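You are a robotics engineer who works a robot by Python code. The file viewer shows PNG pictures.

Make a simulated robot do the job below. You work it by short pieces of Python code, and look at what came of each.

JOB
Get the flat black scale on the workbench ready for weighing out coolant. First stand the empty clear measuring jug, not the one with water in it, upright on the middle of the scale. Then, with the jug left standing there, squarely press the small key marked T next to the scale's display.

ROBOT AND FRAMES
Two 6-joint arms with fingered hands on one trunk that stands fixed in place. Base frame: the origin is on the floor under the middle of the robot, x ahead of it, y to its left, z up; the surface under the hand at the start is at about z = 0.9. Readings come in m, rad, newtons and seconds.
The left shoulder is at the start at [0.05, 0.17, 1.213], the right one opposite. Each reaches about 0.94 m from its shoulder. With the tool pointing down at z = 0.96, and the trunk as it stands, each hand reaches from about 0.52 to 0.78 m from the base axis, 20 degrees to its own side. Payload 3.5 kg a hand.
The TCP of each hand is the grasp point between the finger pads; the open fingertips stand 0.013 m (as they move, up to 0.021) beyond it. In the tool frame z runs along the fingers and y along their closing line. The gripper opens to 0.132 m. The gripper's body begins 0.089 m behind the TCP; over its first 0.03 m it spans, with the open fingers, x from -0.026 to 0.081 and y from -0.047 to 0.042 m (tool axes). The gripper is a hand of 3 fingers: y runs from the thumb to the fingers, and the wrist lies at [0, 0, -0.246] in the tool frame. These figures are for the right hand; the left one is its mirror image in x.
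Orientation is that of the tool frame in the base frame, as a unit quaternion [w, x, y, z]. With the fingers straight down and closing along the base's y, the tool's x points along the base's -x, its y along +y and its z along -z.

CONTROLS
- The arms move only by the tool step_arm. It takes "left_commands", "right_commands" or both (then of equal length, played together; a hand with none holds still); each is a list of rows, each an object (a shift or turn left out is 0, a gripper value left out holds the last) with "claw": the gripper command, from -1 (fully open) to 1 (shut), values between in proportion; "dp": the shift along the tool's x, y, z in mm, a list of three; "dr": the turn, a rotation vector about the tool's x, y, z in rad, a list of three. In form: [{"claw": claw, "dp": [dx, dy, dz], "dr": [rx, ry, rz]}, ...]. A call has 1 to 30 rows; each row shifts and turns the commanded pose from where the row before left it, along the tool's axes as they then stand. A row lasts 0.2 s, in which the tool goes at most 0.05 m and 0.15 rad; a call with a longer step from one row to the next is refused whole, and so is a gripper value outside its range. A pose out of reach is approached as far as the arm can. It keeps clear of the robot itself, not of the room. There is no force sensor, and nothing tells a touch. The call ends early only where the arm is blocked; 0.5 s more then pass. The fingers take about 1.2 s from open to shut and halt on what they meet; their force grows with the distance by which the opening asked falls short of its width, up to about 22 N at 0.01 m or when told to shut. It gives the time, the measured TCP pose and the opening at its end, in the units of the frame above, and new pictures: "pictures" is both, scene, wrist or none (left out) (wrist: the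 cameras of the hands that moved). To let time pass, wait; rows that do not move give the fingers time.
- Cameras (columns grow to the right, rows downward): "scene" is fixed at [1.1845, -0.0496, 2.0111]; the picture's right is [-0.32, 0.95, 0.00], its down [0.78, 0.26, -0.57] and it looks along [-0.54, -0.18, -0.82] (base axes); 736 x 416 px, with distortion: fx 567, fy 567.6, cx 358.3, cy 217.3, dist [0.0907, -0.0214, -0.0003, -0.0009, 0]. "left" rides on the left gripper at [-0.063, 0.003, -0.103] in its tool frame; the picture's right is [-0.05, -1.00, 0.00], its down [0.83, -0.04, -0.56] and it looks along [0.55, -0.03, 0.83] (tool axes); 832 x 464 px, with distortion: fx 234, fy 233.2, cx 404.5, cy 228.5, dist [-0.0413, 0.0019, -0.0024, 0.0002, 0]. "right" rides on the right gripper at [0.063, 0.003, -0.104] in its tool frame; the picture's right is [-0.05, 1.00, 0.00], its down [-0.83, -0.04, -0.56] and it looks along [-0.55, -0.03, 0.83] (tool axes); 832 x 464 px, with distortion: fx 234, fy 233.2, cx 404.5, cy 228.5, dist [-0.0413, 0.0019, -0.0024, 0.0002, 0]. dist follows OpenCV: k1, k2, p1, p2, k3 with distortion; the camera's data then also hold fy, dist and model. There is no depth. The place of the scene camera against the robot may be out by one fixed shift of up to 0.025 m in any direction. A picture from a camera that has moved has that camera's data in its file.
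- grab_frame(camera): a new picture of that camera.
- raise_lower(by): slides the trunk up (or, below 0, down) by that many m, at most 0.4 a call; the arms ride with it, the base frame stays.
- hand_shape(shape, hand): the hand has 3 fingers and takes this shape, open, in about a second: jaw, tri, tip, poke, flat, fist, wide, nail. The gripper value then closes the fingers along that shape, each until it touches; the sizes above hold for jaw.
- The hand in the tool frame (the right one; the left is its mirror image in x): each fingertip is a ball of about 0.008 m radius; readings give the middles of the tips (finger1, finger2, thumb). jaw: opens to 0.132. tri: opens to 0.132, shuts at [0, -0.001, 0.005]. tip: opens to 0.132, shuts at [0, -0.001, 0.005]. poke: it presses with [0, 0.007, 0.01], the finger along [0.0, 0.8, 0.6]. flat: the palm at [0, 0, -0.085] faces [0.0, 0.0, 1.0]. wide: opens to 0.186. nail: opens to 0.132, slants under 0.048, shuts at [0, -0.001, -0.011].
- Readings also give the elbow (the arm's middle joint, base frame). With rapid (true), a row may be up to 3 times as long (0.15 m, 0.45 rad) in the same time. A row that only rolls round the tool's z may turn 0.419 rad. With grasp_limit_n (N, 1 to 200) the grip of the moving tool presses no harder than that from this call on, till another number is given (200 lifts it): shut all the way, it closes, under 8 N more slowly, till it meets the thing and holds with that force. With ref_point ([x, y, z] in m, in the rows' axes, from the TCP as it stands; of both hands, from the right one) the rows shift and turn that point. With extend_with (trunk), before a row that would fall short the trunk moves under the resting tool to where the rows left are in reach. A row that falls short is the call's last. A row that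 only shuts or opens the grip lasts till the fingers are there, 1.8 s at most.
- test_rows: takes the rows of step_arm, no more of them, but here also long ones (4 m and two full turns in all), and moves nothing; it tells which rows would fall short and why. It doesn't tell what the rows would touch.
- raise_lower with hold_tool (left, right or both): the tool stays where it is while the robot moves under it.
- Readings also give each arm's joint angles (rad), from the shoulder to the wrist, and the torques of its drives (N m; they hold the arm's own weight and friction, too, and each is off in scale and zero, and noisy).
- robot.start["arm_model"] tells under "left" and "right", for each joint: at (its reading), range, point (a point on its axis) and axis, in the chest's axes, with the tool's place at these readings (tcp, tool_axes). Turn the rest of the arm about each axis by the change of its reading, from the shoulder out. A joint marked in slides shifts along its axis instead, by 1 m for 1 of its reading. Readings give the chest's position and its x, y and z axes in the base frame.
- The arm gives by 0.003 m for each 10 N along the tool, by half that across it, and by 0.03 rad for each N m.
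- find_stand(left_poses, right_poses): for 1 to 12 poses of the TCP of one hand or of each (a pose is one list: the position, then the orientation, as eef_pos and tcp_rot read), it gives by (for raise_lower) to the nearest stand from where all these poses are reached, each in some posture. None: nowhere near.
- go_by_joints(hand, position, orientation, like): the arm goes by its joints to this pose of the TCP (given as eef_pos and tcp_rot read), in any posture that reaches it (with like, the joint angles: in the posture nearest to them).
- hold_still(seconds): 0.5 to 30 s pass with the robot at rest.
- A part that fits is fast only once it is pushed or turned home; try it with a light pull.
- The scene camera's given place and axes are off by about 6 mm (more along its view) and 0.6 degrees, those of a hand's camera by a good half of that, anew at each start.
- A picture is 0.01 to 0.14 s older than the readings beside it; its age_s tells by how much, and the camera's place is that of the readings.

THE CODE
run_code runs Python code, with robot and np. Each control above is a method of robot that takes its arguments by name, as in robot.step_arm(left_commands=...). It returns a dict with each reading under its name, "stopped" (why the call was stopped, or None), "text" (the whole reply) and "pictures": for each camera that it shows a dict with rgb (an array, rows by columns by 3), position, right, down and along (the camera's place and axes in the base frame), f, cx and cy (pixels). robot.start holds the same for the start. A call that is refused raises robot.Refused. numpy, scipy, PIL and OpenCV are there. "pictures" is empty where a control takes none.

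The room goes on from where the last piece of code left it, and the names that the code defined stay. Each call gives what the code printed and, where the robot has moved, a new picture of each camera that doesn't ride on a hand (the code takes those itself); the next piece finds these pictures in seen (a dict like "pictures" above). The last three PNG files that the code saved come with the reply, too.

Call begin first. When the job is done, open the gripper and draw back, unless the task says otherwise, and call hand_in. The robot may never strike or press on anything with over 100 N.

Request:
begin()

```text
The code runs in /workdir/runs/start0.
clock: 0.0
left_eef_pos: [0.558, -0.0371, 1.186]
left_tcp_rot: [0.0, 0.0, 1.0, 0.0]
left_gripper_width: 0.1317
left_shape: jaw
left_fingertips: [[-0.0117, 0.0746, 0.0049], [0.0117, 0.0735, 0.0055], [0.0002, -0.0752, 0.0035]]
left_joint angles: [-0.386, 1.953, 0.0, 0.169, 0.0, -1.953, 1.957]
left_joint torques: [-0.81, 11.52, 0.08, 8.66, 0.48, 0.21, -0.02]
left_elbow: [0.469, -0.0021, 1.3971]
right_eef_pos: [0.4566, -0.5085, 1.2147]
right_tcp_rot: [0.0, 0.0, 1.0, 0.0]
right_gripper_width: 0.132
right_shape: jaw
right_fingertips: [[0.012, 0.0737, 0.0047], [-0.0116, 0.074, 0.0053], [0.0004, -0.0753, 0.0035]]
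right_joint angles: [0.696, 2.011, 0.0, 0.162, 0.0, -2.011, -2.267]
right_joint torques: [-0.74, 13.58, 0.95, 13.94, 0.0, -0.06, 0.12]
right_elbow: [0.3876, -0.4507, 1.4214]
trunk travel left (down, up): [-0.698, 0.012]
chest position: [0.0009, -0.0009, 1.2133]
chest axes: [[1.0, 0.0004, -0.0008], [-0.0004, 1.0, 0.0007], [0.0008, -0.0007, 1.0]]
at 0 s; pictures: scene
```

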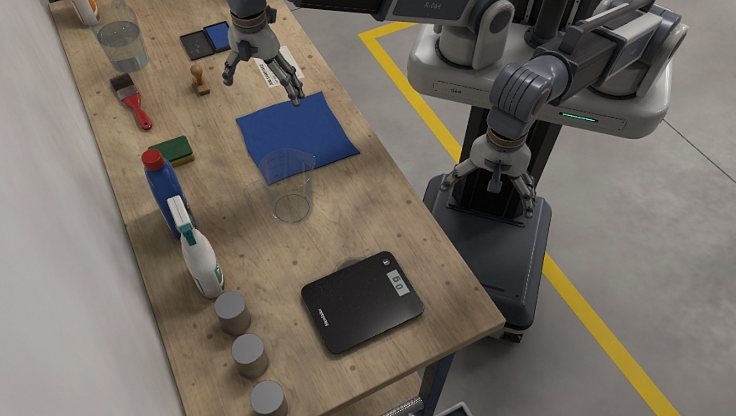

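```python
import numpy as np, cv2, os, json
from PIL import Image
print(robot.start.keys())
print(robot.start['arm_model'])
def save(p,name,scale=1,crop=None):
    im=Image.fromarray(p['rgb'])
    if crop: im=im.crop(crop)
    if scale!=1: im=im.resize((int(im.width*scale),int(im.height*scale)),Image.BICUBIC)
    im.save(name)
P={}
for c in ['scene','left','right']:
    r=robot.grab_frame(camera=c)
    P[c]=r['pictures'][c]
    print(c,{k:v for k,v in P[c].items() if k!='rgb'})
save(P['scene'],'s.png',2.5)
save(P['left'],'l.png',1.5)
save(P['right'],'r.png',1.5)
```

```text
dict_keys(['stopped', 'text', 'clock', 'left_eef_pos', 'left_tcp_rot', 'left_gripper_width', 'left_shape', 'left_fingertips', 'left_joint angles', 'left_joint torques', 'left_elbow', 'right_eef_pos', 'right_tcp_rot', 'right_gripper_width', 'right_shape', 'right_fingertips', 'right_joint angles', 'right_joint torques', 'right_elbow', 'trunk travel left (down, up)', 'chest position', 'chest axes', 'pictures', 'arm_model'])
{'left': {'at': [-0.38607, 1.95372, 0.0, 0.16965, -0.00035, -1.95337, 1.95704], 'range': [[-1.8675, 1.8675], [0.66323, 2.40855], [0.0, 0.0], [0.0, 0.27925], [-2.86234, 2.86234], [-2.00713, 2.00713], [-3.00197, 3.00197]], 'point': [[0.0491, 0.1707, -0.1293], [0.049, 0.1708, 0.0007], [0.3067, 0.0661, 0.1131], [0.4696, -0.0001, 0.1841], [0.4696, -0.0001, 0.1841], [0.5555, -0.035, 0.2216], [0.5556, -0.035, 0.1566]], 'axis': [[-0.0008, 0.0007, 1.0], [-0.3766, -0.9264, 0.0003], [0.0, 0.0, 0.0], [0.859, -0.3491, 0.3746], [-0.859, 0.3491, -0.3746], [-0.3765, -0.9264, -0.0001], [-0.0014, 0.0005, 1.0]], 'slides': [False, False, False, True, False, False, False], 'tcp': [0.5558, -0.0351, -0.0248], 'tool_axes': [[-1.0, -0.0003, -0.0014], [-0.0003, 1.0, -0.0005], [0.0014, -0.0005, -1.0]]}, 'right':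 {'at': [0.69621, 2.01132, 0.0, 0.16319, 0.0, -2.0101, -2.26736], 'range': [[-1.8675, 1.8675], [0.66323, 2.40855], [0.0, 0.0], [0.0, 0.27925], [-2.86234, 2.86234], [-2.00713, 2.00713], [-3.00197, 3.00197]], 'point': [[0.0491, -0.1693, -0.1291], [0.049, -0.1692, 0.0009], [0.2571, -0.3431, 0.1291], [0.3842, -0.4493, 0.2074], [0.3842, -0.4493, 0.2074], [0.4535, -0.5073, 0.2501], [0.4537, -0.5074, 0.1851]], 'axis': [[0.0008, -0.0007, -1.0], [-0.6413, -0.7673, 0.0], [0.0, 0.0, 0.0], [0.6937, -0.5798, 0.4274], [0.6937, -0.5798, 0.4274], [-0.6413, -0.7673, 0.0001], [0.0018, -0.0015, -1.0]], 'slides': [False, False, False, True, False, False, False], 'tcp': [0.454, -0.5076, 0.0038], 'tool_axes': [[-1.0, -0.0004, -0.0018], [-0.0004, 1.0, -0.0015], [0.0018, -0.0015, -1.0]]}}
scene {'position': array([ 1.1845, -0.0496,  2.0111]), 'right': array([-0.318 ,  0.9481,  0.    ]), 'down': array([ 0.777 ,  0.2606, -0.5731]), 'along': array([-0.5433, -0.1822, -0.8195]), 'f': 567.0, 'cx': 358.3, 'cy': 217.3, 'fy': 567.6, 'dist': array([ 0.0907, -0.0214, -0.0003, -0.0009,  0.    ]), 'model': 'radial', 'age_s': 0.022}
left {'position': array([ 0.6215, -0.0345,  1.2904]), 'right': array([ 0.052 , -0.9986, -0.002 ]), 'down': array([-0.8305, -0.0444,  0.5552]), 'along': array([-0.5544, -0.0272, -0.8318]), 'f': 234.0, 'cx': 404.5, 'cy': 228.5, 'fy': 233.2, 'dist': array([-0.0413,  0.0019, -0.0024,  0.0002,  0.    ]), 'model': 'radial', 'age_s': 0.023}
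right {'position': array([ 0.3946, -0.507 ,  1.3187]), 'right': array([ 5.020e-02,  9.988e-01, -2.000e-04]), 'down': array([ 0.8309, -0.0417,  0.5549]), 'along': array([ 0.5542, -0.028 , -0.832 ]), 'f': 234.0, 'cx': 404.5, 'cy': 228.5, 'fy': 233.2, 'dist': array([-0.0413,  0.0019, -0.0024,  0.0002,  0.    ]), 'model': 'radial', 'age_s': 0.047}
at 0 s; pictures: s.png, l.png, r.png
```

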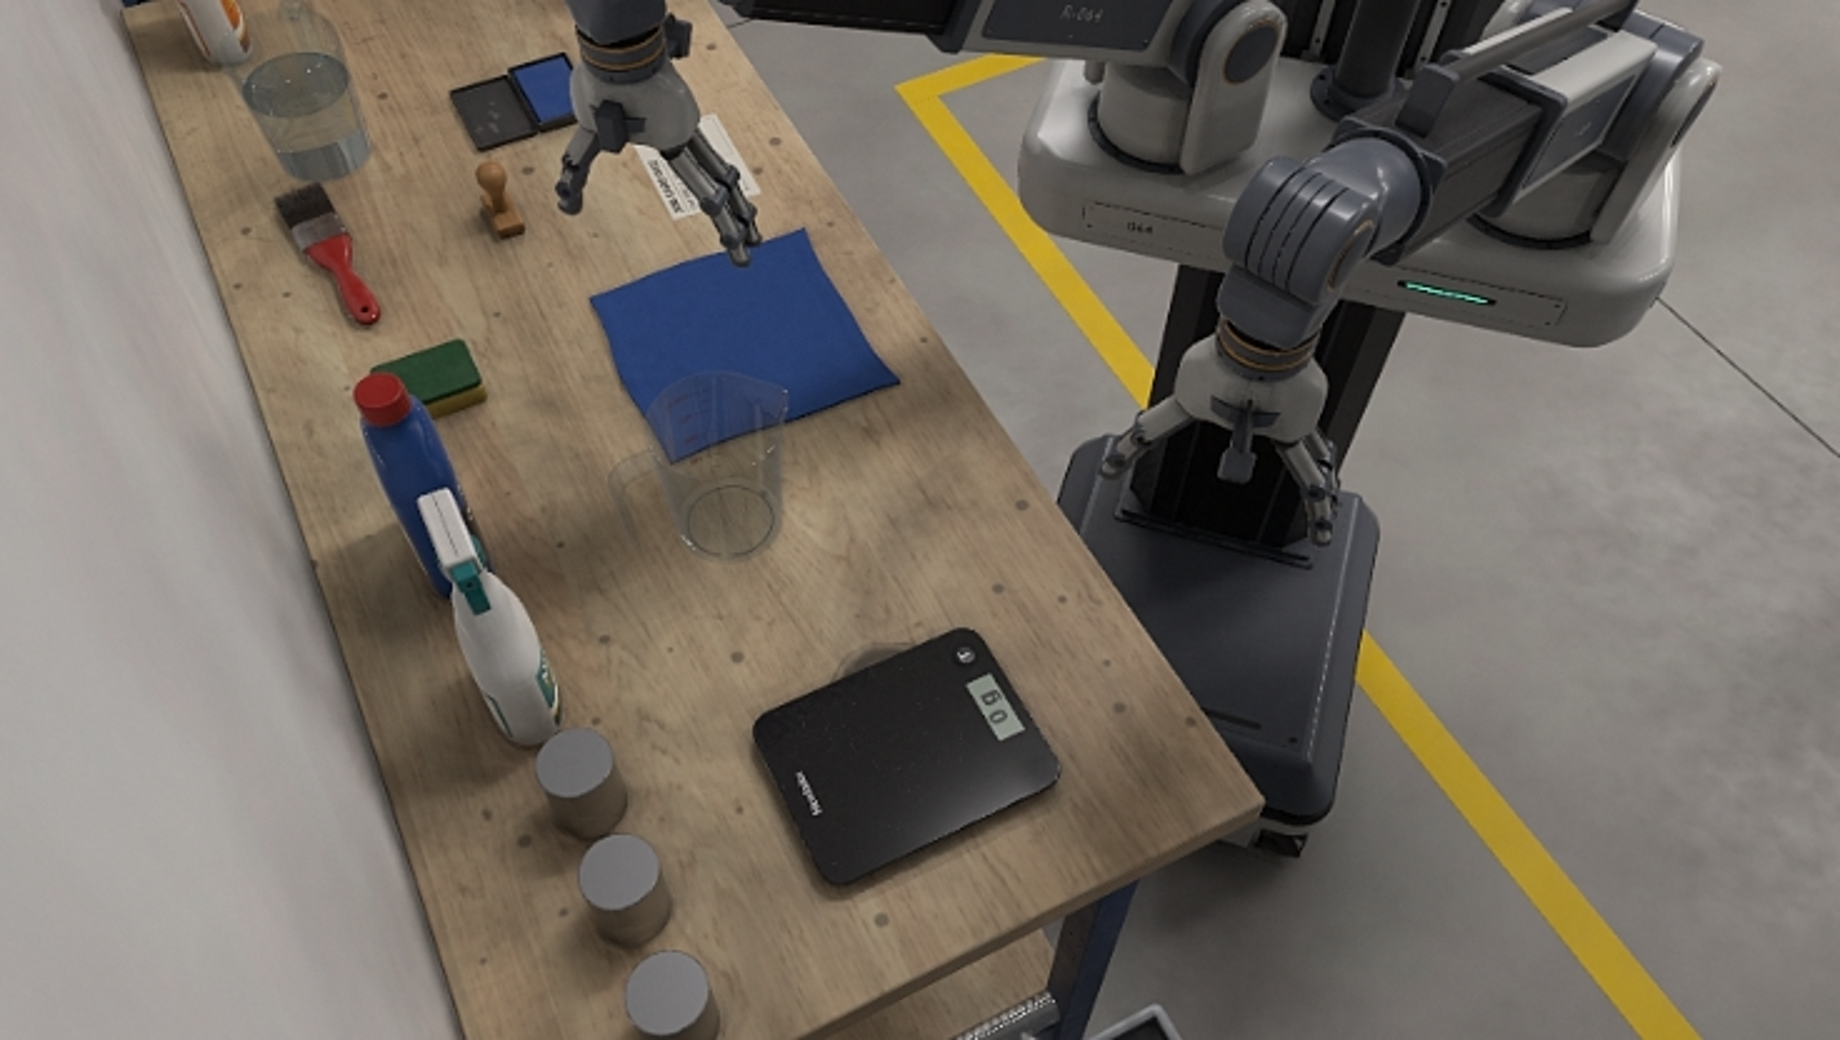

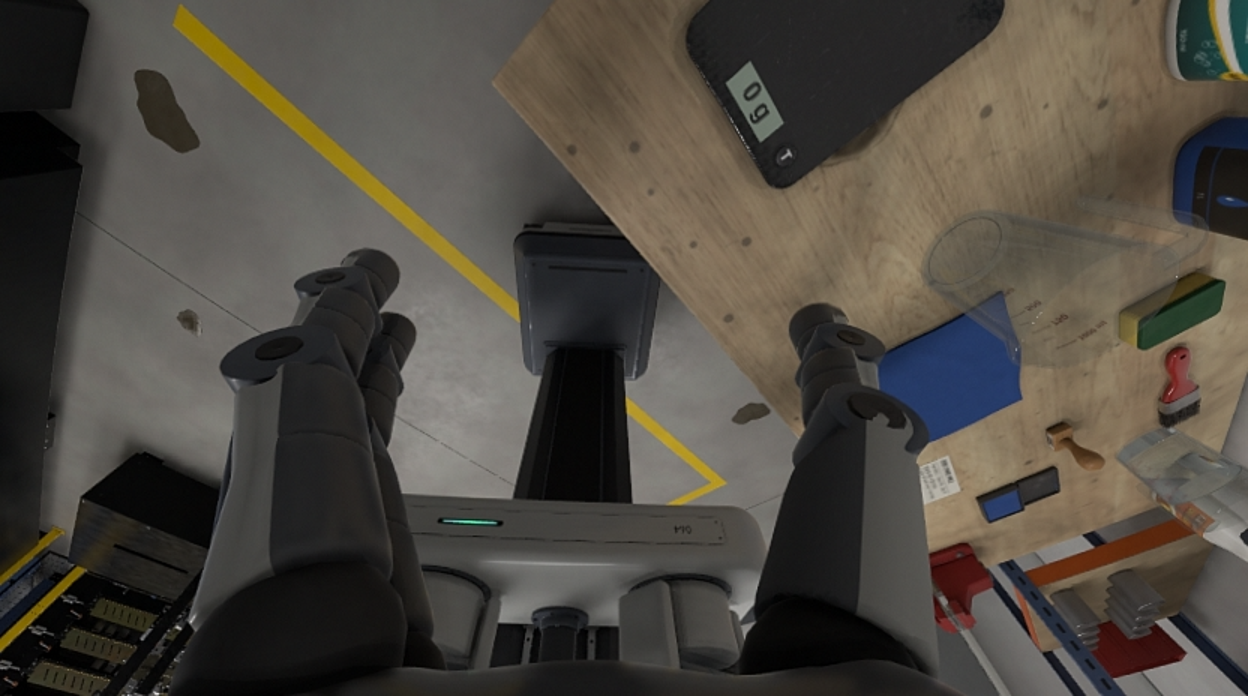

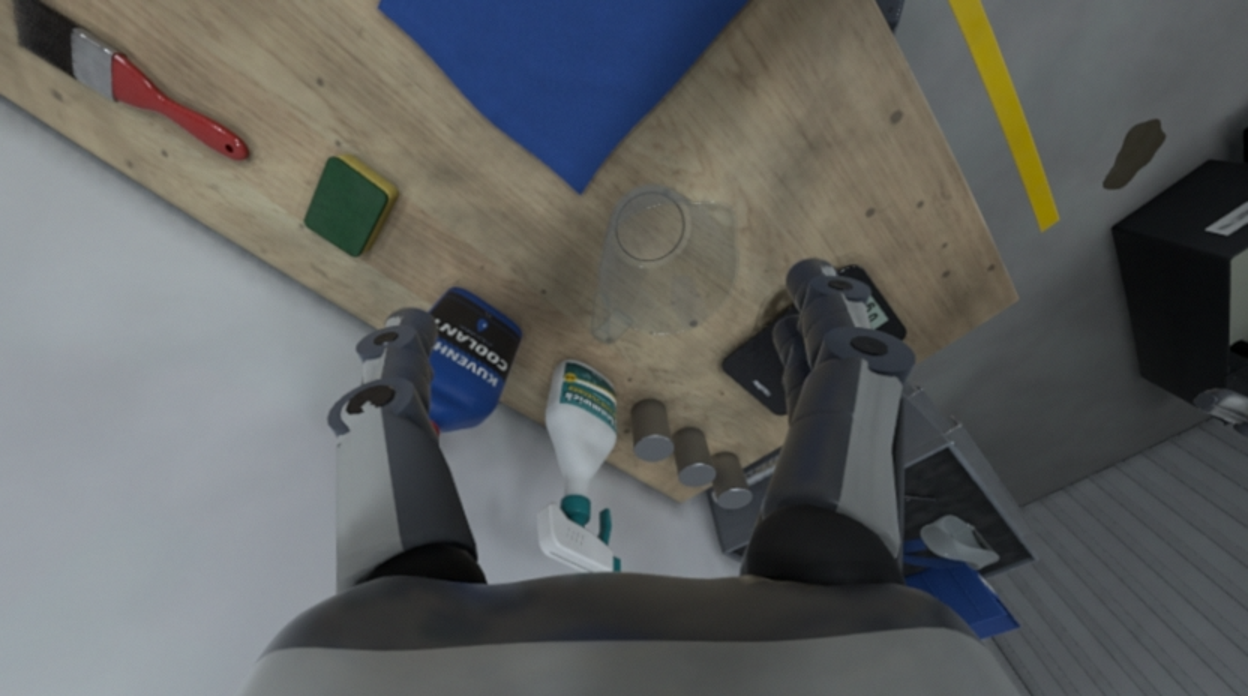

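```python
def K_of(p): return np.array([[p['f'],0,p['cx']],[0,p.get('fy',p['f']),p['cy']],[0,0,1.]])
def ray(p,uv):
    xy=cv2.undistortPointsIter(np.array([[uv]],float),K_of(p),np.array(p['dist']),None,None,(cv2.TERM_CRITERIA_COUNT|cv2.TERM_CRITERIA_EPS,100,1e-9))[0,0]
    d=xy[0]*np.array(p['right'])+xy[1]*np.array(p['down'])+np.array(p['along'])
    return np.array(p['position']),d/np.linalg.norm(d)
def onz(p,uv,z):
    o,d=ray(p,uv); return o+d*(z-o[2])/d[2]
def proj(p,X):
    X=np.atleast_2d(X)-np.array(p['position'])
    Xc=np.stack([X@p['right'],X@p['down'],X@p['along']],1)
    uv,_=cv2.projectPoints(Xc,np.zeros(3),np.zeros(3),K_of(p),np.array(p['dist']))
    return uv[:,0]
def tri(obs):
    A=np.zeros((3,3));b=np.zeros(3);R=[]
    for p,uv in obs:
        o,d=ray(p,uv);M=np.eye(3)-np.outer(d,d);A+=M;b+=M@o;R.append((o,M))
    X=np.linalg.solve(A,b)
    return X,[round(float(np.linalg.norm(M@(X-o))),4) for o,M in R]
def zoom(p,name,crop,s,grid=20,pts=None,enh=False):
    from PIL import ImageDraw,ImageOps
    im=Image.fromarray(p['rgb']).crop(crop)
    if enh: im=ImageOps.autocontrast(im,cutoff=0.5)
    im=im.resize((int(im.width*s),int(im.height*s)),Image.BICUBIC)
    d=ImageDraw.Draw(im)
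    if grid:
        for u in range((crop[0]//grid+1)*grid,crop[2],grid):
            x=(u-crop[0]+.5)*s; d.line([x,0,x,8],fill='yellow'); d.text((x+2,8),str(u),fill='yellow')
        for v in range((crop[1]//grid+1)*grid,crop[3],grid):
            y=(v-crop[1]+.5)*s; d.line([0,y,8,y],fill='yellow'); d.text((10,y-4),str(v),fill='yellow')
    if pts is not None:
        for q in pts:
            x=(q[0]-crop[0]+.5)*s;y=(q[1]-crop[1]+.5)*s
            d.ellipse([x-1.5,y-1.5,x+1.5,y+1.5],fill='red')
    im.save(name)
zoom(P['scene'],'s.png',(220,130,440,370),5)
zoom(P['left'],'l.png',(440,0,832,260),4)
zoom(P['right'],'r.png',(360,100,620,300),5)
```

```text
at 0 s; pictures: s.png, l.png, r.png
```

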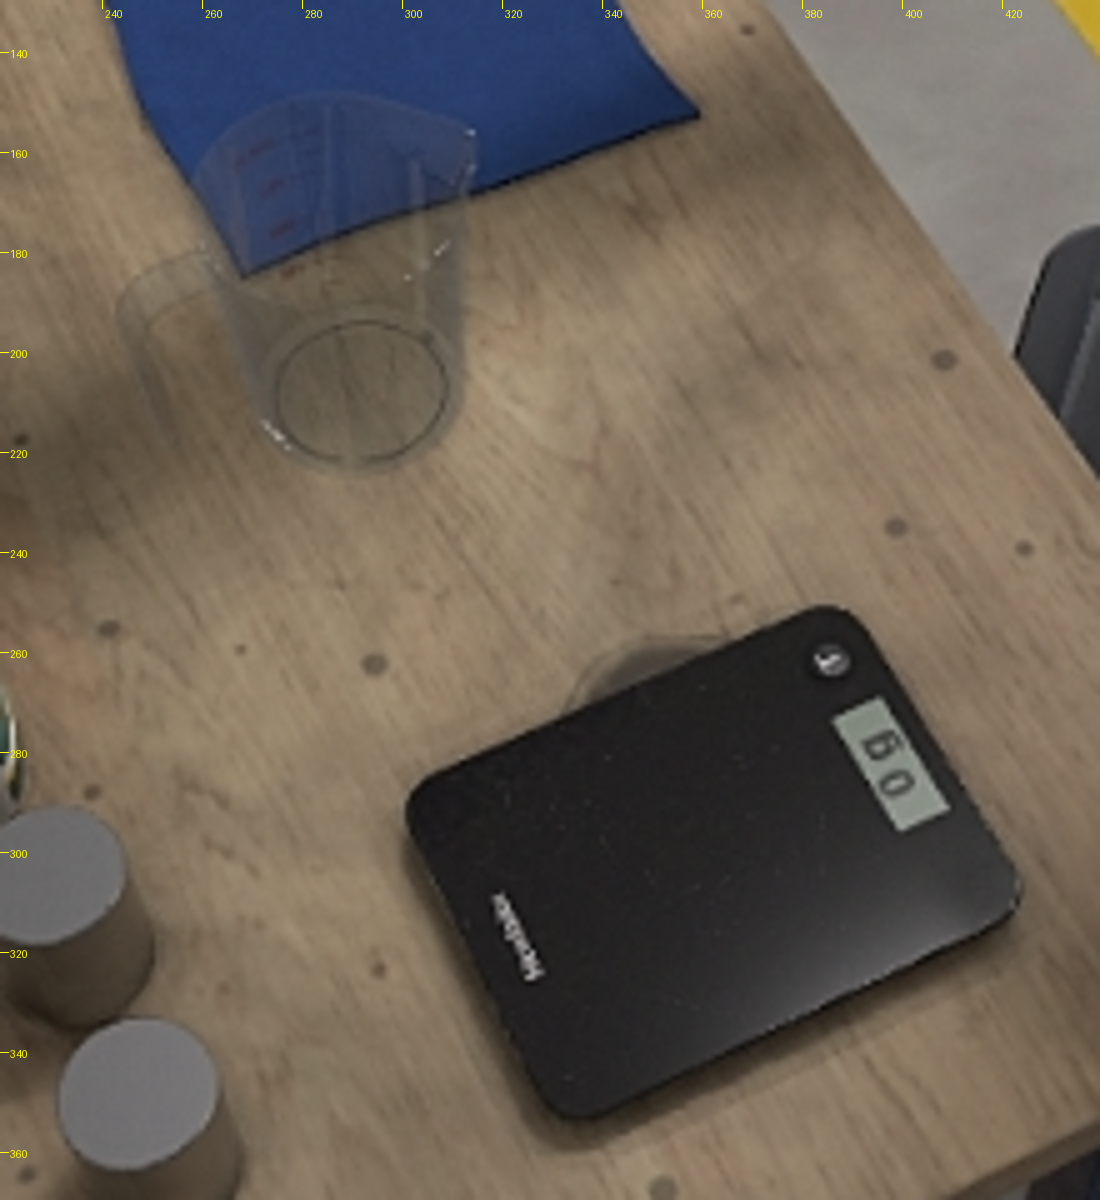

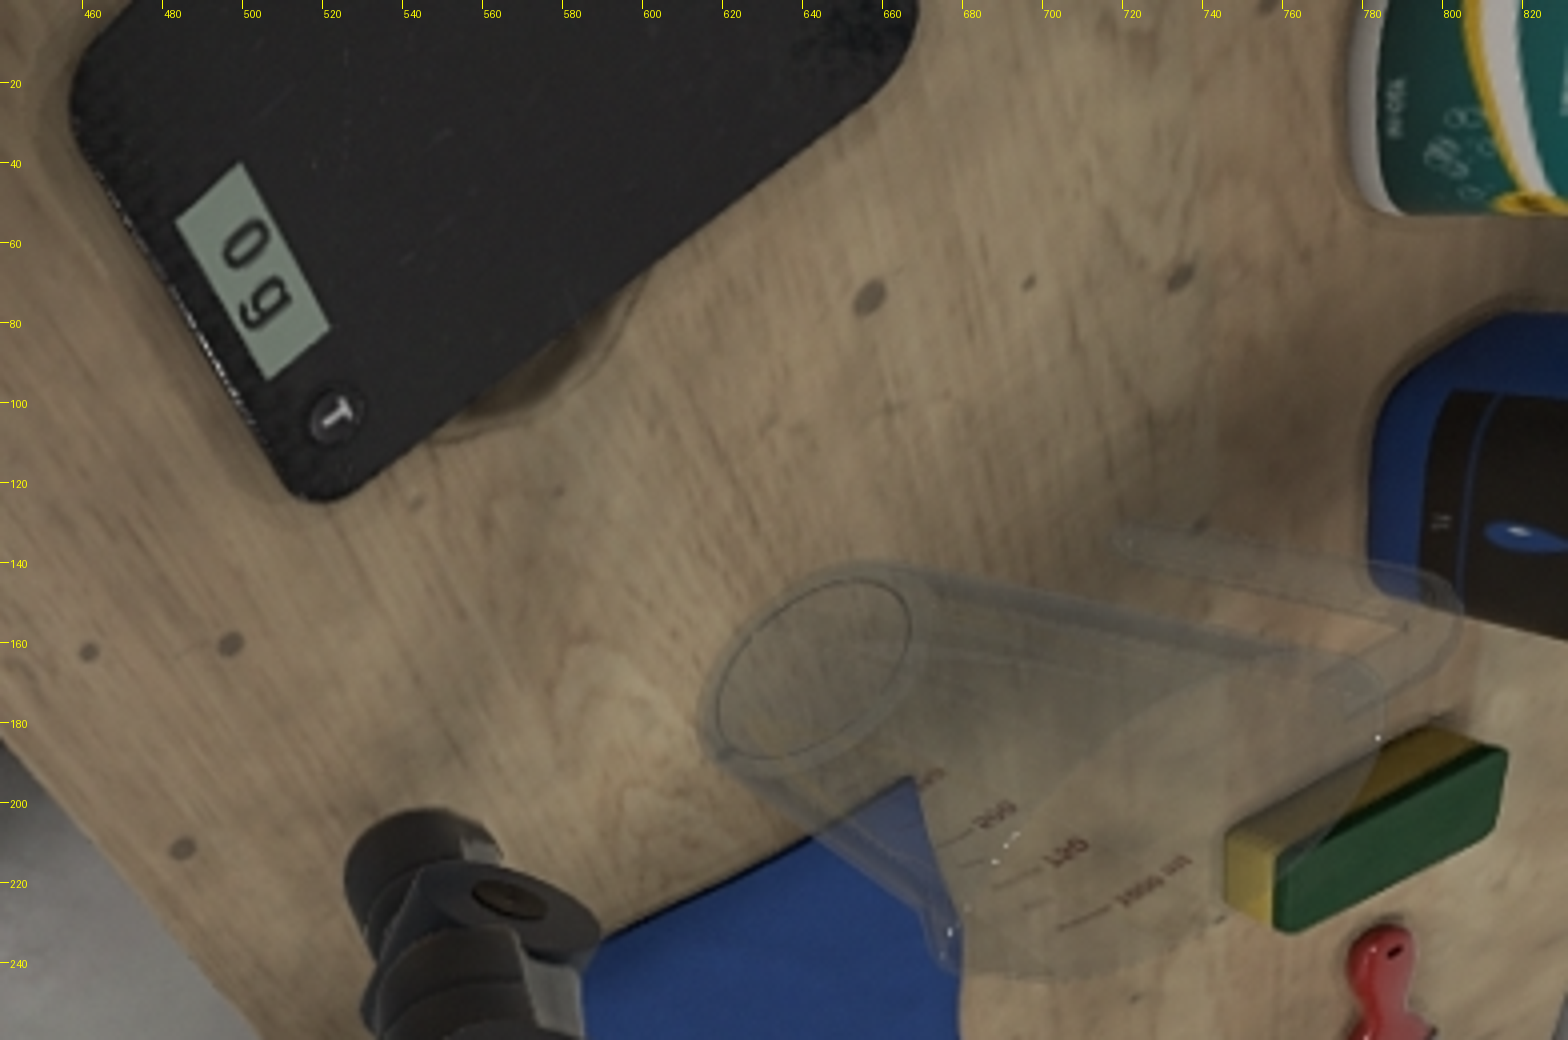

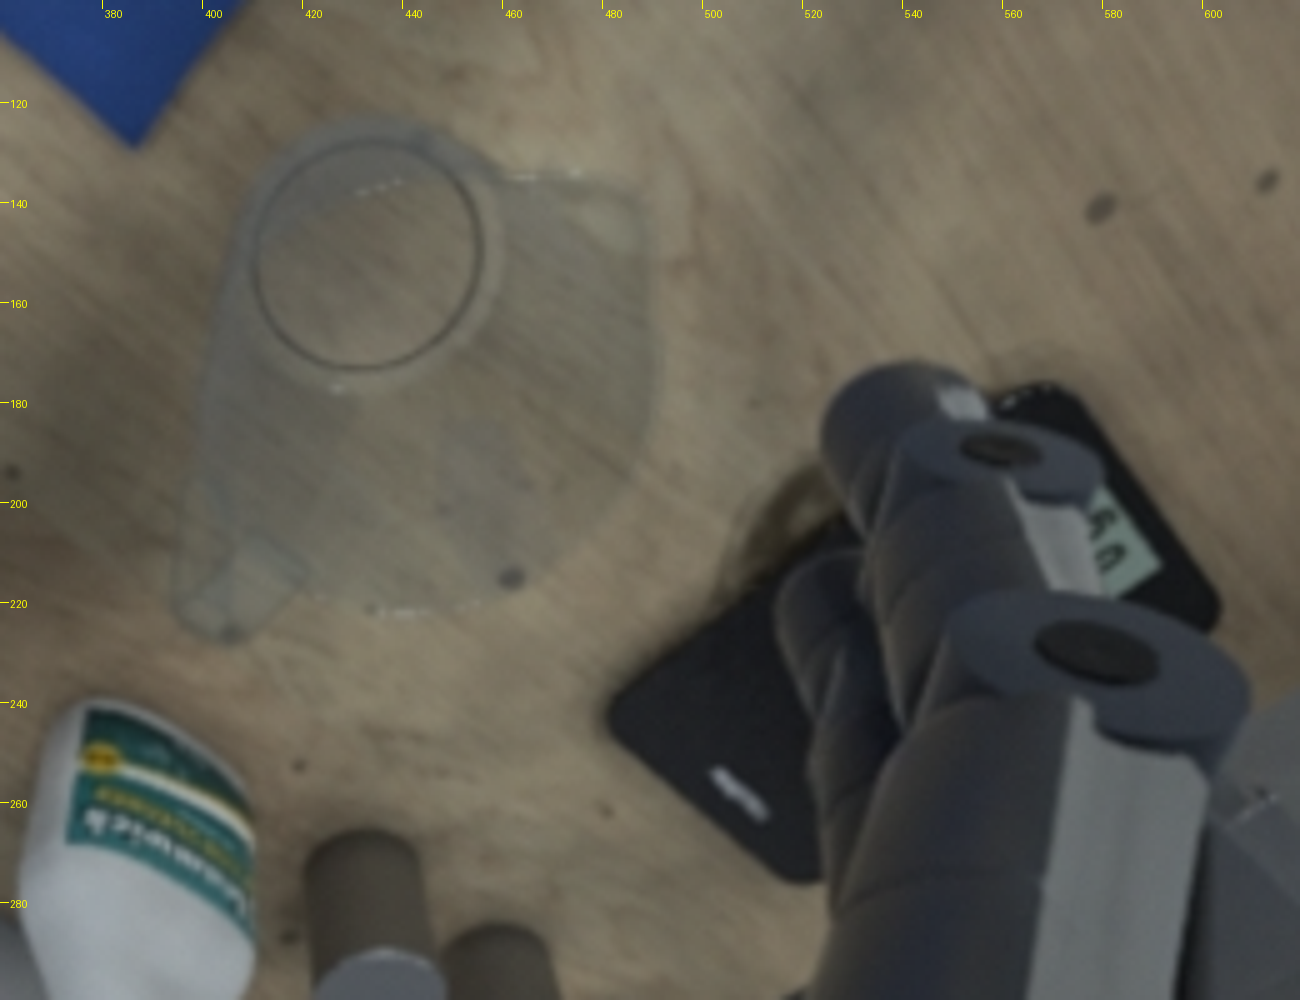

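```python
S,L,R=P['scene'],P['left'],P['right']
pts={'knotA':((294.3,262.3),(656.8,73.7),(461.8,215.2)),
'knotB':((398.6,235),(497,160.3),(579.6,141.2)),
'knotC':((424.3,239.3),(461.6,162.2),(613,135.8)),
'cloth':((268,185),(667.5,193),(386.5,129.5)),
'jugbase':((291.8,207.5),(643,166.5),(433,150.5)),
'spout':((314,156),(678,242),(488,138)),
'T':((385.5,261.5),(523,103),None),
'disp1':((409.3,291.5),(483,54.3),(592,212.5)),
}
for k,(s,l,r) in pts.items():
    print(k)
    if r: print('  LR',*[np.round(x,4) for x in tri([(L,l),(R,r)])]); print('  SR',*[np.round(x,4) for x in tri([(S,s),(R,r)])])
    print('  SL',*[np.round(x,4) for x in tri([(S,s),(L,l)])])
```

```text
knotA
  LR [ 0.6493 -0.4005  0.898 ] [0.0017 0.0017]
  SR [ 0.6277 -0.397   0.9225] [0.0106 0.0106]
  SL [ 0.6414 -0.3741  0.9397] [0.0106 0.0106]
knotB
  LR [ 0.5063 -0.1989  0.8932] [0.0001 0.0001]
  SR [ 0.4909 -0.2001  0.9164] [0.0169 0.0169]
  SL [ 0.5229 -0.174   0.975 ] [0.0102 0.0102]
knotC
  LR [ 0.499  -0.1389  0.8918] [0.0001 0.0001]
  SR [ 0.4836 -0.141   0.9141] [0.0176 0.0176]
  SL [ 0.5275 -0.1177  0.9983] [0.0074 0.0074]
cloth
  LR [ 0.4701 -0.5407  0.904 ] [0.0005 0.0005]
  SR [ 0.4595 -0.5293  0.9447] [0.009 0.009]
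  SL [ 0.4665 -0.5178  0.9333] [0.0149 0.0149]
jugbase
  LR [ 0.5127 -0.4631  0.8982] [0.0018 0.0018]
  SR [ 0.4966 -0.4563  0.9316] [0.0108 0.0108]
  SL [ 0.5121 -0.4357  0.9378] [0.0147 0.0147]
spout
  LR [ 0.4577 -0.4177  1.0498] [0.0003 0.0003]
  SR [ 0.4459 -0.4129  1.0704] [0.0136 0.0136]
  SL [ 0.4557 -0.3976  1.0718] [0.0139 0.0139]
T
  SL [ 0.598  -0.1816  0.9841] [0.0077 0.0077]
disp1
  LR [ 0.6488 -0.1348  0.9116] [0.0024 0.0024]
  SR [ 0.6278 -0.1366  0.9305] [0.0152 0.0152]
  SL [ 0.6447 -0.1196  0.9828] [0.0027 0.0027]
at 0 s; pictures: none, as the robot has not moved
```

```python
from scipy.optimize import least_squares
from scipy.spatial.transform import Rotation as Rot
Xs=[];us=[]
for k,(s,l,r) in pts.items():
    if r: Xs.append(tri([(L,l),(R,r)])[0]);us.append(s)
Xs=np.array(Xs);us=np.array(us)
def adj(p,x):
    q=dict(p);q['position']=np.array(p['position'])+x[:3];M=Rot.from_rotvec(x[3:6]).as_matrix()
    for k in['right','down','along']:q[k]=M@np.array(p[k])
    return q
def res(x): return np.r_[(proj(adj(S,x),Xs)-us).ravel(),x[:3]/0.02,x[3:]/0.008]
o=least_squares(res,np.zeros(6));print(o.x,np.round(o.fun,1));SX=o.x
S2=adj(S,SX)
for n,uv in {'T':(385.5,261.5),'c1':(385,250),'c2':(424,307),'c3':(335,353),'c4':(300.5,291)}.items(): print(n,np.round(onz(S2,uv,0.914),4))
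print('T left',onz(L,(523,103),0.914))
def circ(c,r,z,n=60): 
    t=np.linspace(0,2*np.pi,n,endpoint=False);return np.c_[c[0]+r*np.cos(t),c[1]+r*np.sin(t),np.full(n,z)]
J=np.r_[circ((0.5127,-0.4631),0.046,0.897),circ((0.5127,-0.4631),0.056,1.05)]
zoom(S2,'s.png',(220,130,340,240),8,pts=proj(S2,J))
zoom(L,'l.png',(600,110,832,260),6,pts=proj(L,J))
zoom(R,'r.png',(380,110,510,240),7,pts=proj(R,J))
```

```text
[ 0.0297498  -0.00870918 -0.00201122 -0.00254174 -0.00837592 -0.00574418] [ 0.6 -0.3 -0.4  0.6 -0.3  0.8  0.7  0.2  0.1  0.4 -0.8 -1.8 -0.1  0.4
  1.5 -0.4 -0.1 -0.3 -1.  -0.7]
T [ 0.5941 -0.2044  0.914 ]
c1 [ 0.5659 -0.214   0.914 ]
c2 [ 0.6746 -0.0958  0.914 ]
c3 [ 0.8276 -0.2405  0.914 ]
c4 [ 0.7205 -0.3573  0.914 ]
T left [ 0.59745232 -0.20624597  0.914     ]
at 0 s; pictures: s.png, l.png, r.png
```

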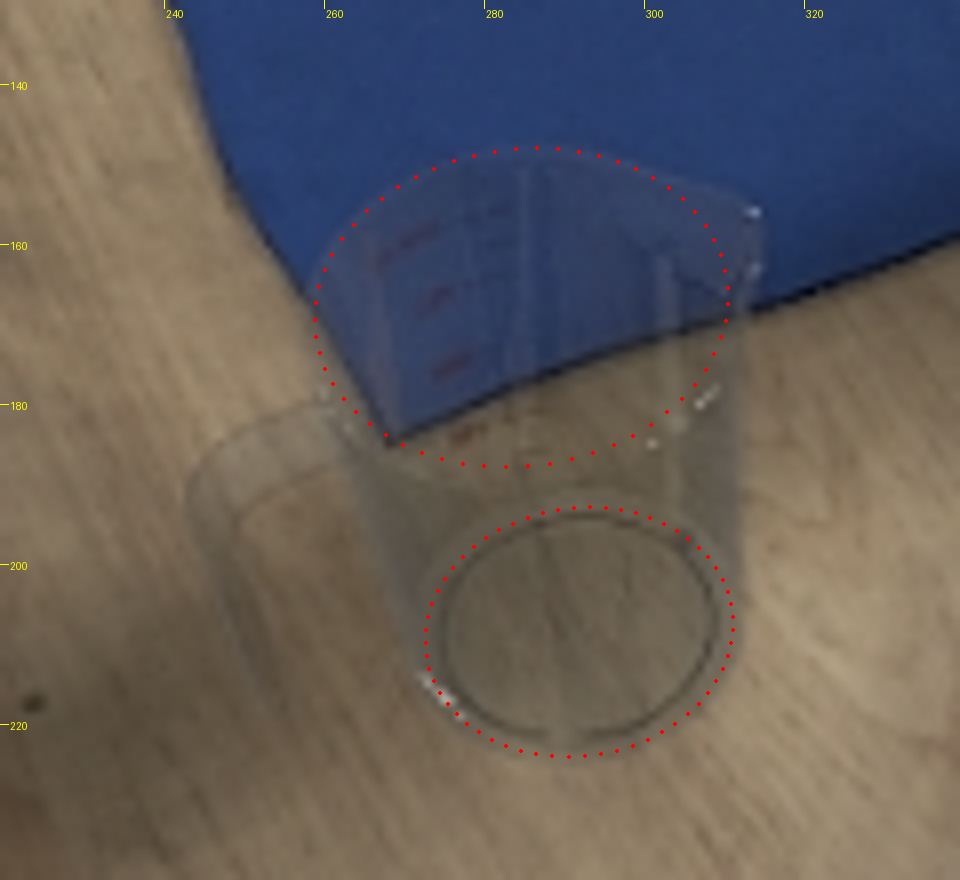

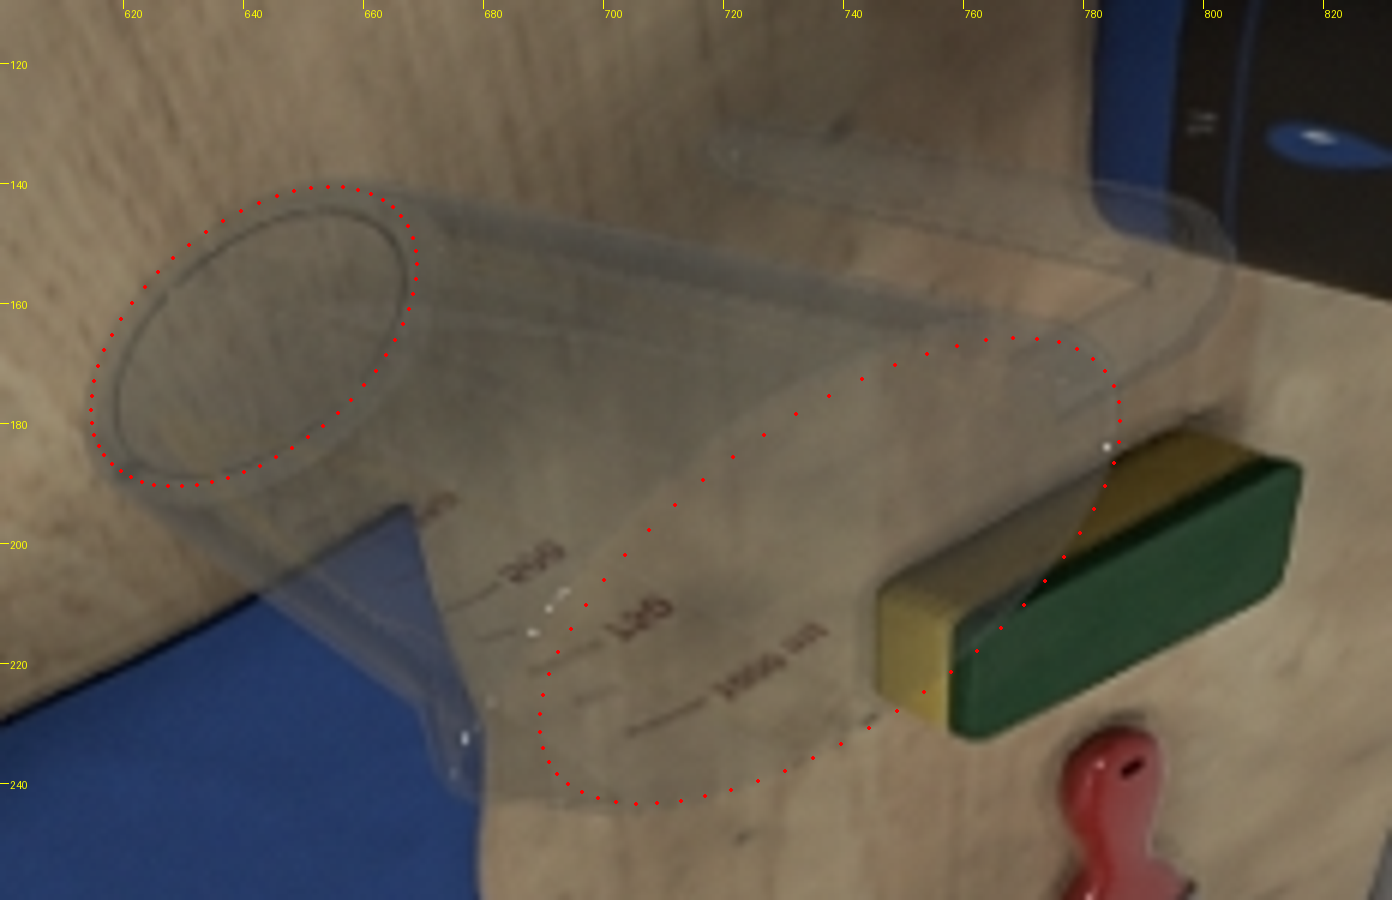

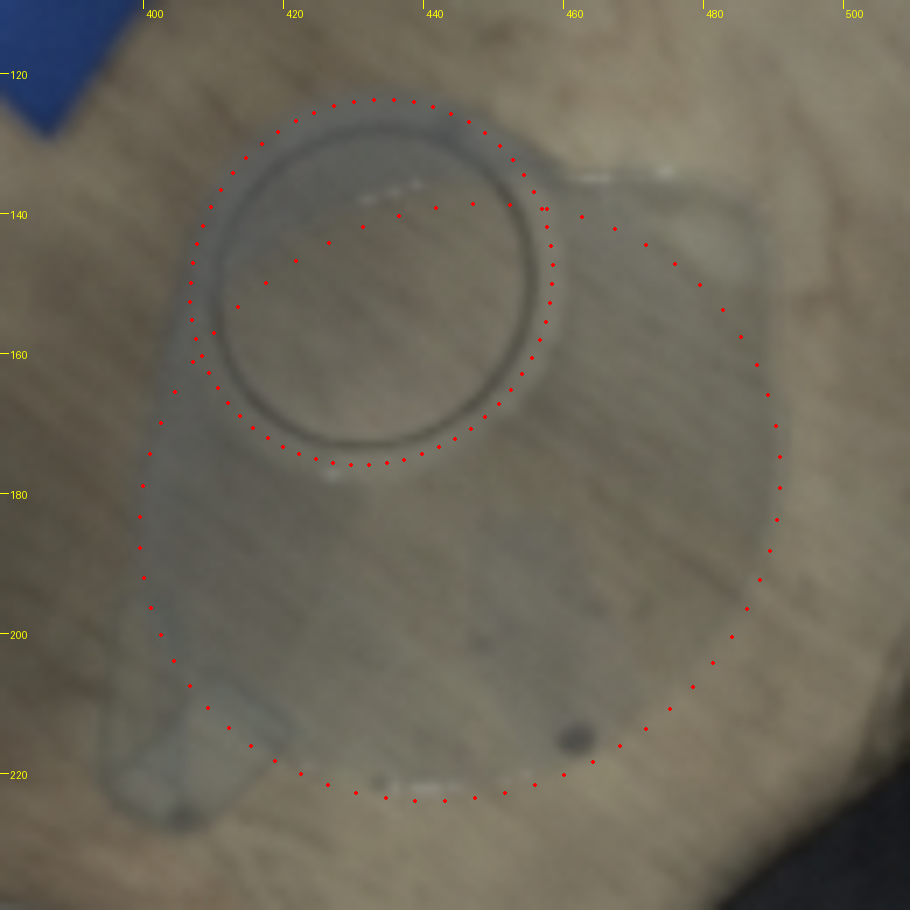

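```python
ST=dict(robot.start)
def upd(r):
    for k,v in r.items():
        if k not in('pictures','text'): ST[k]=v
    if r.get('stopped'): print('STOPPED:',r['stopped'])
    return r
def q2R(q): return Rot.from_quat([q[1],q[2],q[3],q[0]]).as_matrix()
def R2q(M):
    q=Rot.from_matrix(M).as_quat();return [float(q[3]),float(q[0]),float(q[1]),float(q[2])]
def pose(h): return np.array(ST[h+'_eef_pos']),q2R(ST[h+'_tcp_rot'])
R0=q2R([0,0,1,0])
def Rz(a): return Rot.from_euler('z',a,degrees=True).as_matrix()
def rows_to(p0,M0,p1,M1,step=0.03,rstep=0.1,ease=False):
    rv=Rot.from_matrix(M0.T@M1).as_rotvec();d=np.array(p1)-p0
    n=int(max(1,np.ceil(np.linalg.norm(d)/step),np.ceil(np.linalg.norm(rv)/rstep)))
    s=np.linspace(0,1,n+1)
    if ease:
        n=int(np.ceil(n*1.5))+1;t=np.linspace(0,1,n+1);s=3*t**2-2*t**3
    rows=[]
    for i in range(n):
        M=M0@Rot.from_rotvec(rv*s[i]).as_matrix();ds=s[i+1]-s[i]
        rows.append({'dp':[float(x) for x in M.T@d*ds*1000],'dr':[float(x) for x in rv*ds]})
    return rows
def move(h,p1,M1=None,step=0.03,rstep=0.1,ease=False,test=False,**kw):
    p0,M0=pose(h)
    if M1 is None:M1=M0
    rows=rows_to(p0,M0,p1,M1,step,rstep,ease)
    if test:
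        r=robot.test_rows(**{h+'_commands':rows[:30]} ) if len(rows)<=30 else robot.test_rows(**{h+'_commands':rows_to(p0,M0,p1,M1,0.05,0.15)})
        print(r['text']);return r
    for i in range(0,len(rows),30):
        r=upd(robot.step_arm(**{h+'_commands':rows[i:i+30]},**kw))
        if r.get('stopped'):break
    p,M=pose(h)
    print(h,np.round(p,4),'err mm',np.round((p-p1)*1000,1),'rot err',np.round(Rot.from_matrix(M@M1.T).as_rotvec(),4),'w',ST[h+'_gripper_width'])
    return r
def grab(c): return robot.grab_frame(camera=c)['pictures'][c]
move('left',[0.66,-0.12,1.15],R0@np.eye(3),test=True)
move('left',[0.64,-0.12,1.15],Rz(-100)@R0,test=True)
move('left',[0.56,-0.12,1.15],Rz(130)@R0,test=True)
print(ST['left_joint angles'])
```

```text
every row is in reach
left fingertips at the last pose, as now bent (base frame): [[0.671, -0.045, 1.146], [0.647, -0.045, 1.146], [0.659, -0.194, 1.147]]
every row is in reach
left fingertips at the last pose, as now bent (base frame): [[0.71, -0.143, 1.146], [0.714, -0.12, 1.146], [0.565, -0.106, 1.147]]
left hand would fall short: row 11, 12, 13, 14, 15, 16, 17, 18, 19, 20, 21, 22, 23 (row 11: joint 6 at its end (1 is at the shoulder); short by 0.004 m and 0.087 rad; another posture of the arm reaches the last pose; with extend_with the robot looks for a place from which the rows are in reach)
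left fingertips at the last pose, as now bent (base frame): [[0.495, -0.157, 1.145], [0.51, -0.175, 1.145], [0.616, -0.071, 1.147]]
[-0.386, 1.953, 0.0, 0.169, 0.0, -1.953, 1.957]
at 0 s; pictures: scene
```

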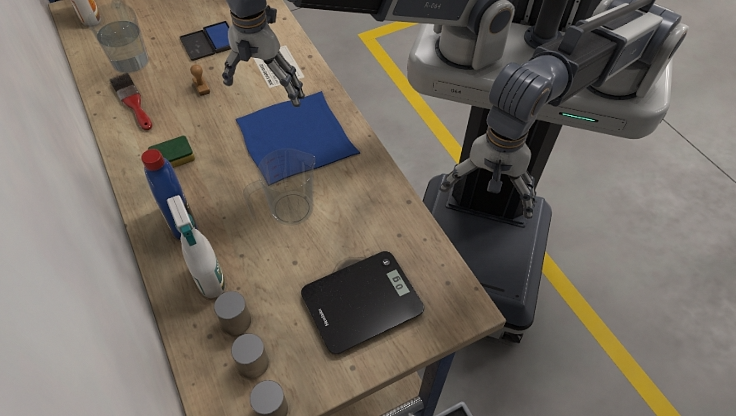

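```python
move('left',[0.65,-0.10,1.14],Rz(-100)@R0,rstep=0.14)
print(ST['left_joint angles'])
move('left',[0.62,-0.12,1.10],Rz(-230)@R0,rstep=0.14)
L1=grab('left');save(L1,'l.png',1.8)
print(ST['left_joint angles'])
```

```text
left [ 0.6507 -0.099   1.1397] err mm [ 0.7  1.  -0.3] rot err [ 0.0026 -0.0031 -0.0012] w 0.1317
[-0.422, 1.831, 0.0, 0.258, -0.002, -1.829, 0.248]
left [ 0.6193 -0.1196  1.1027] err mm [-0.7  0.4  2.7] rot err [-0.0029  0.008   0.0035] w 0.1317
[-0.468, 1.784, 0.0, 0.232, 0.005, -1.787, -1.967]
at 8 s; pictures: scene, l.png
```

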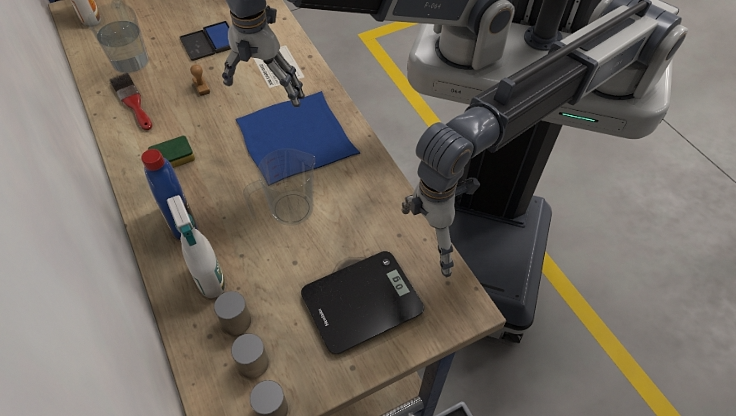

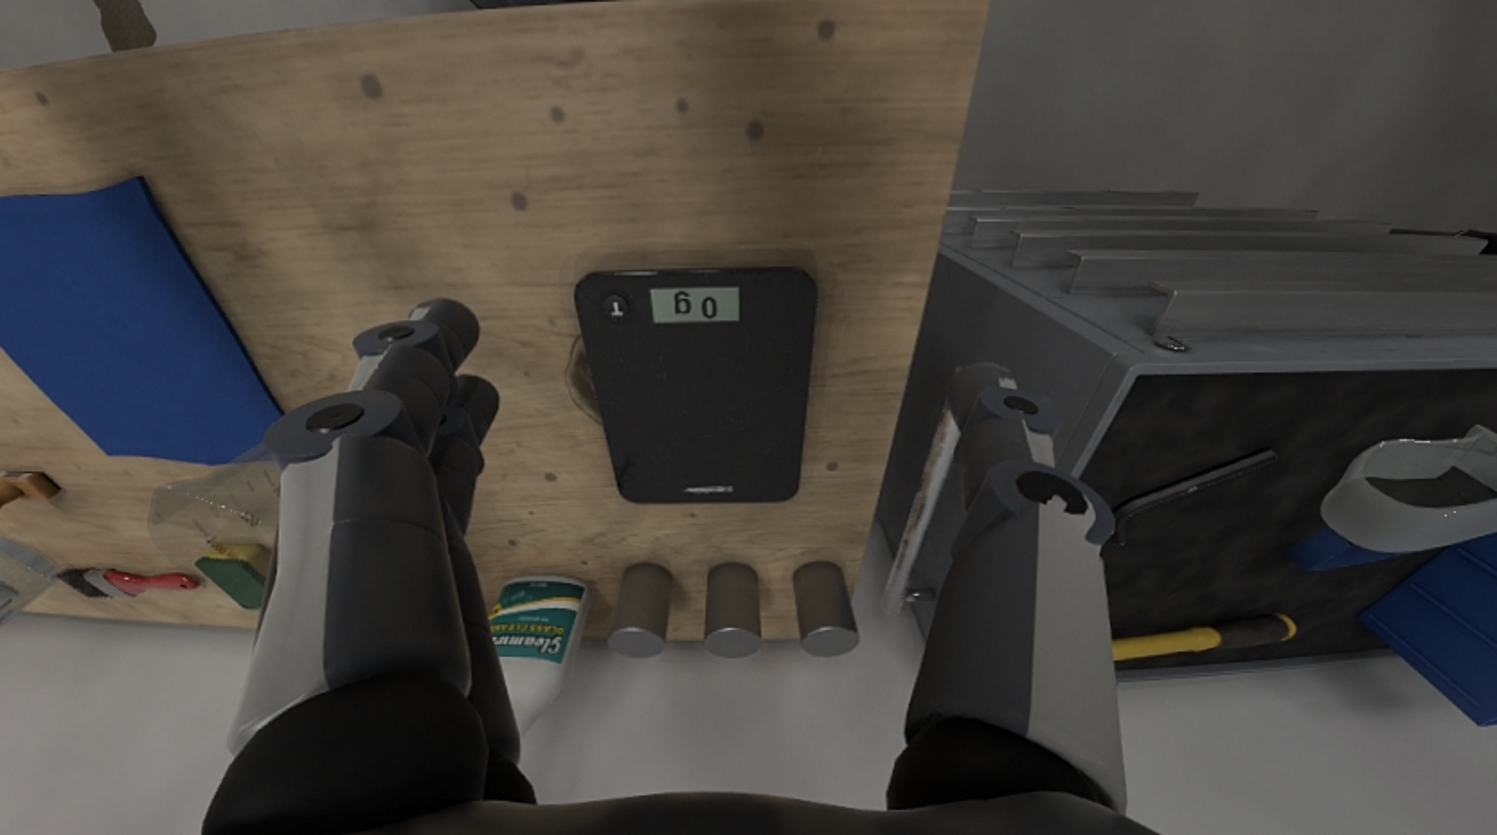

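```python
zoom(L1,'l1.png',(300,130,480,300),6,enh=True)
move('left',[0.62,-0.205,1.02],Rz(-230)@R0)
L2=grab('left');save(L2,'l.png',1.8)
```

```text
left [ 0.6213 -0.2043  1.0198] err mm [ 1.3  0.7 -0.2] rot err [ 0.0027  0.001  -0.001 ] w 0.1317
at 9 s; pictures: scene, l1.png, l.png
```

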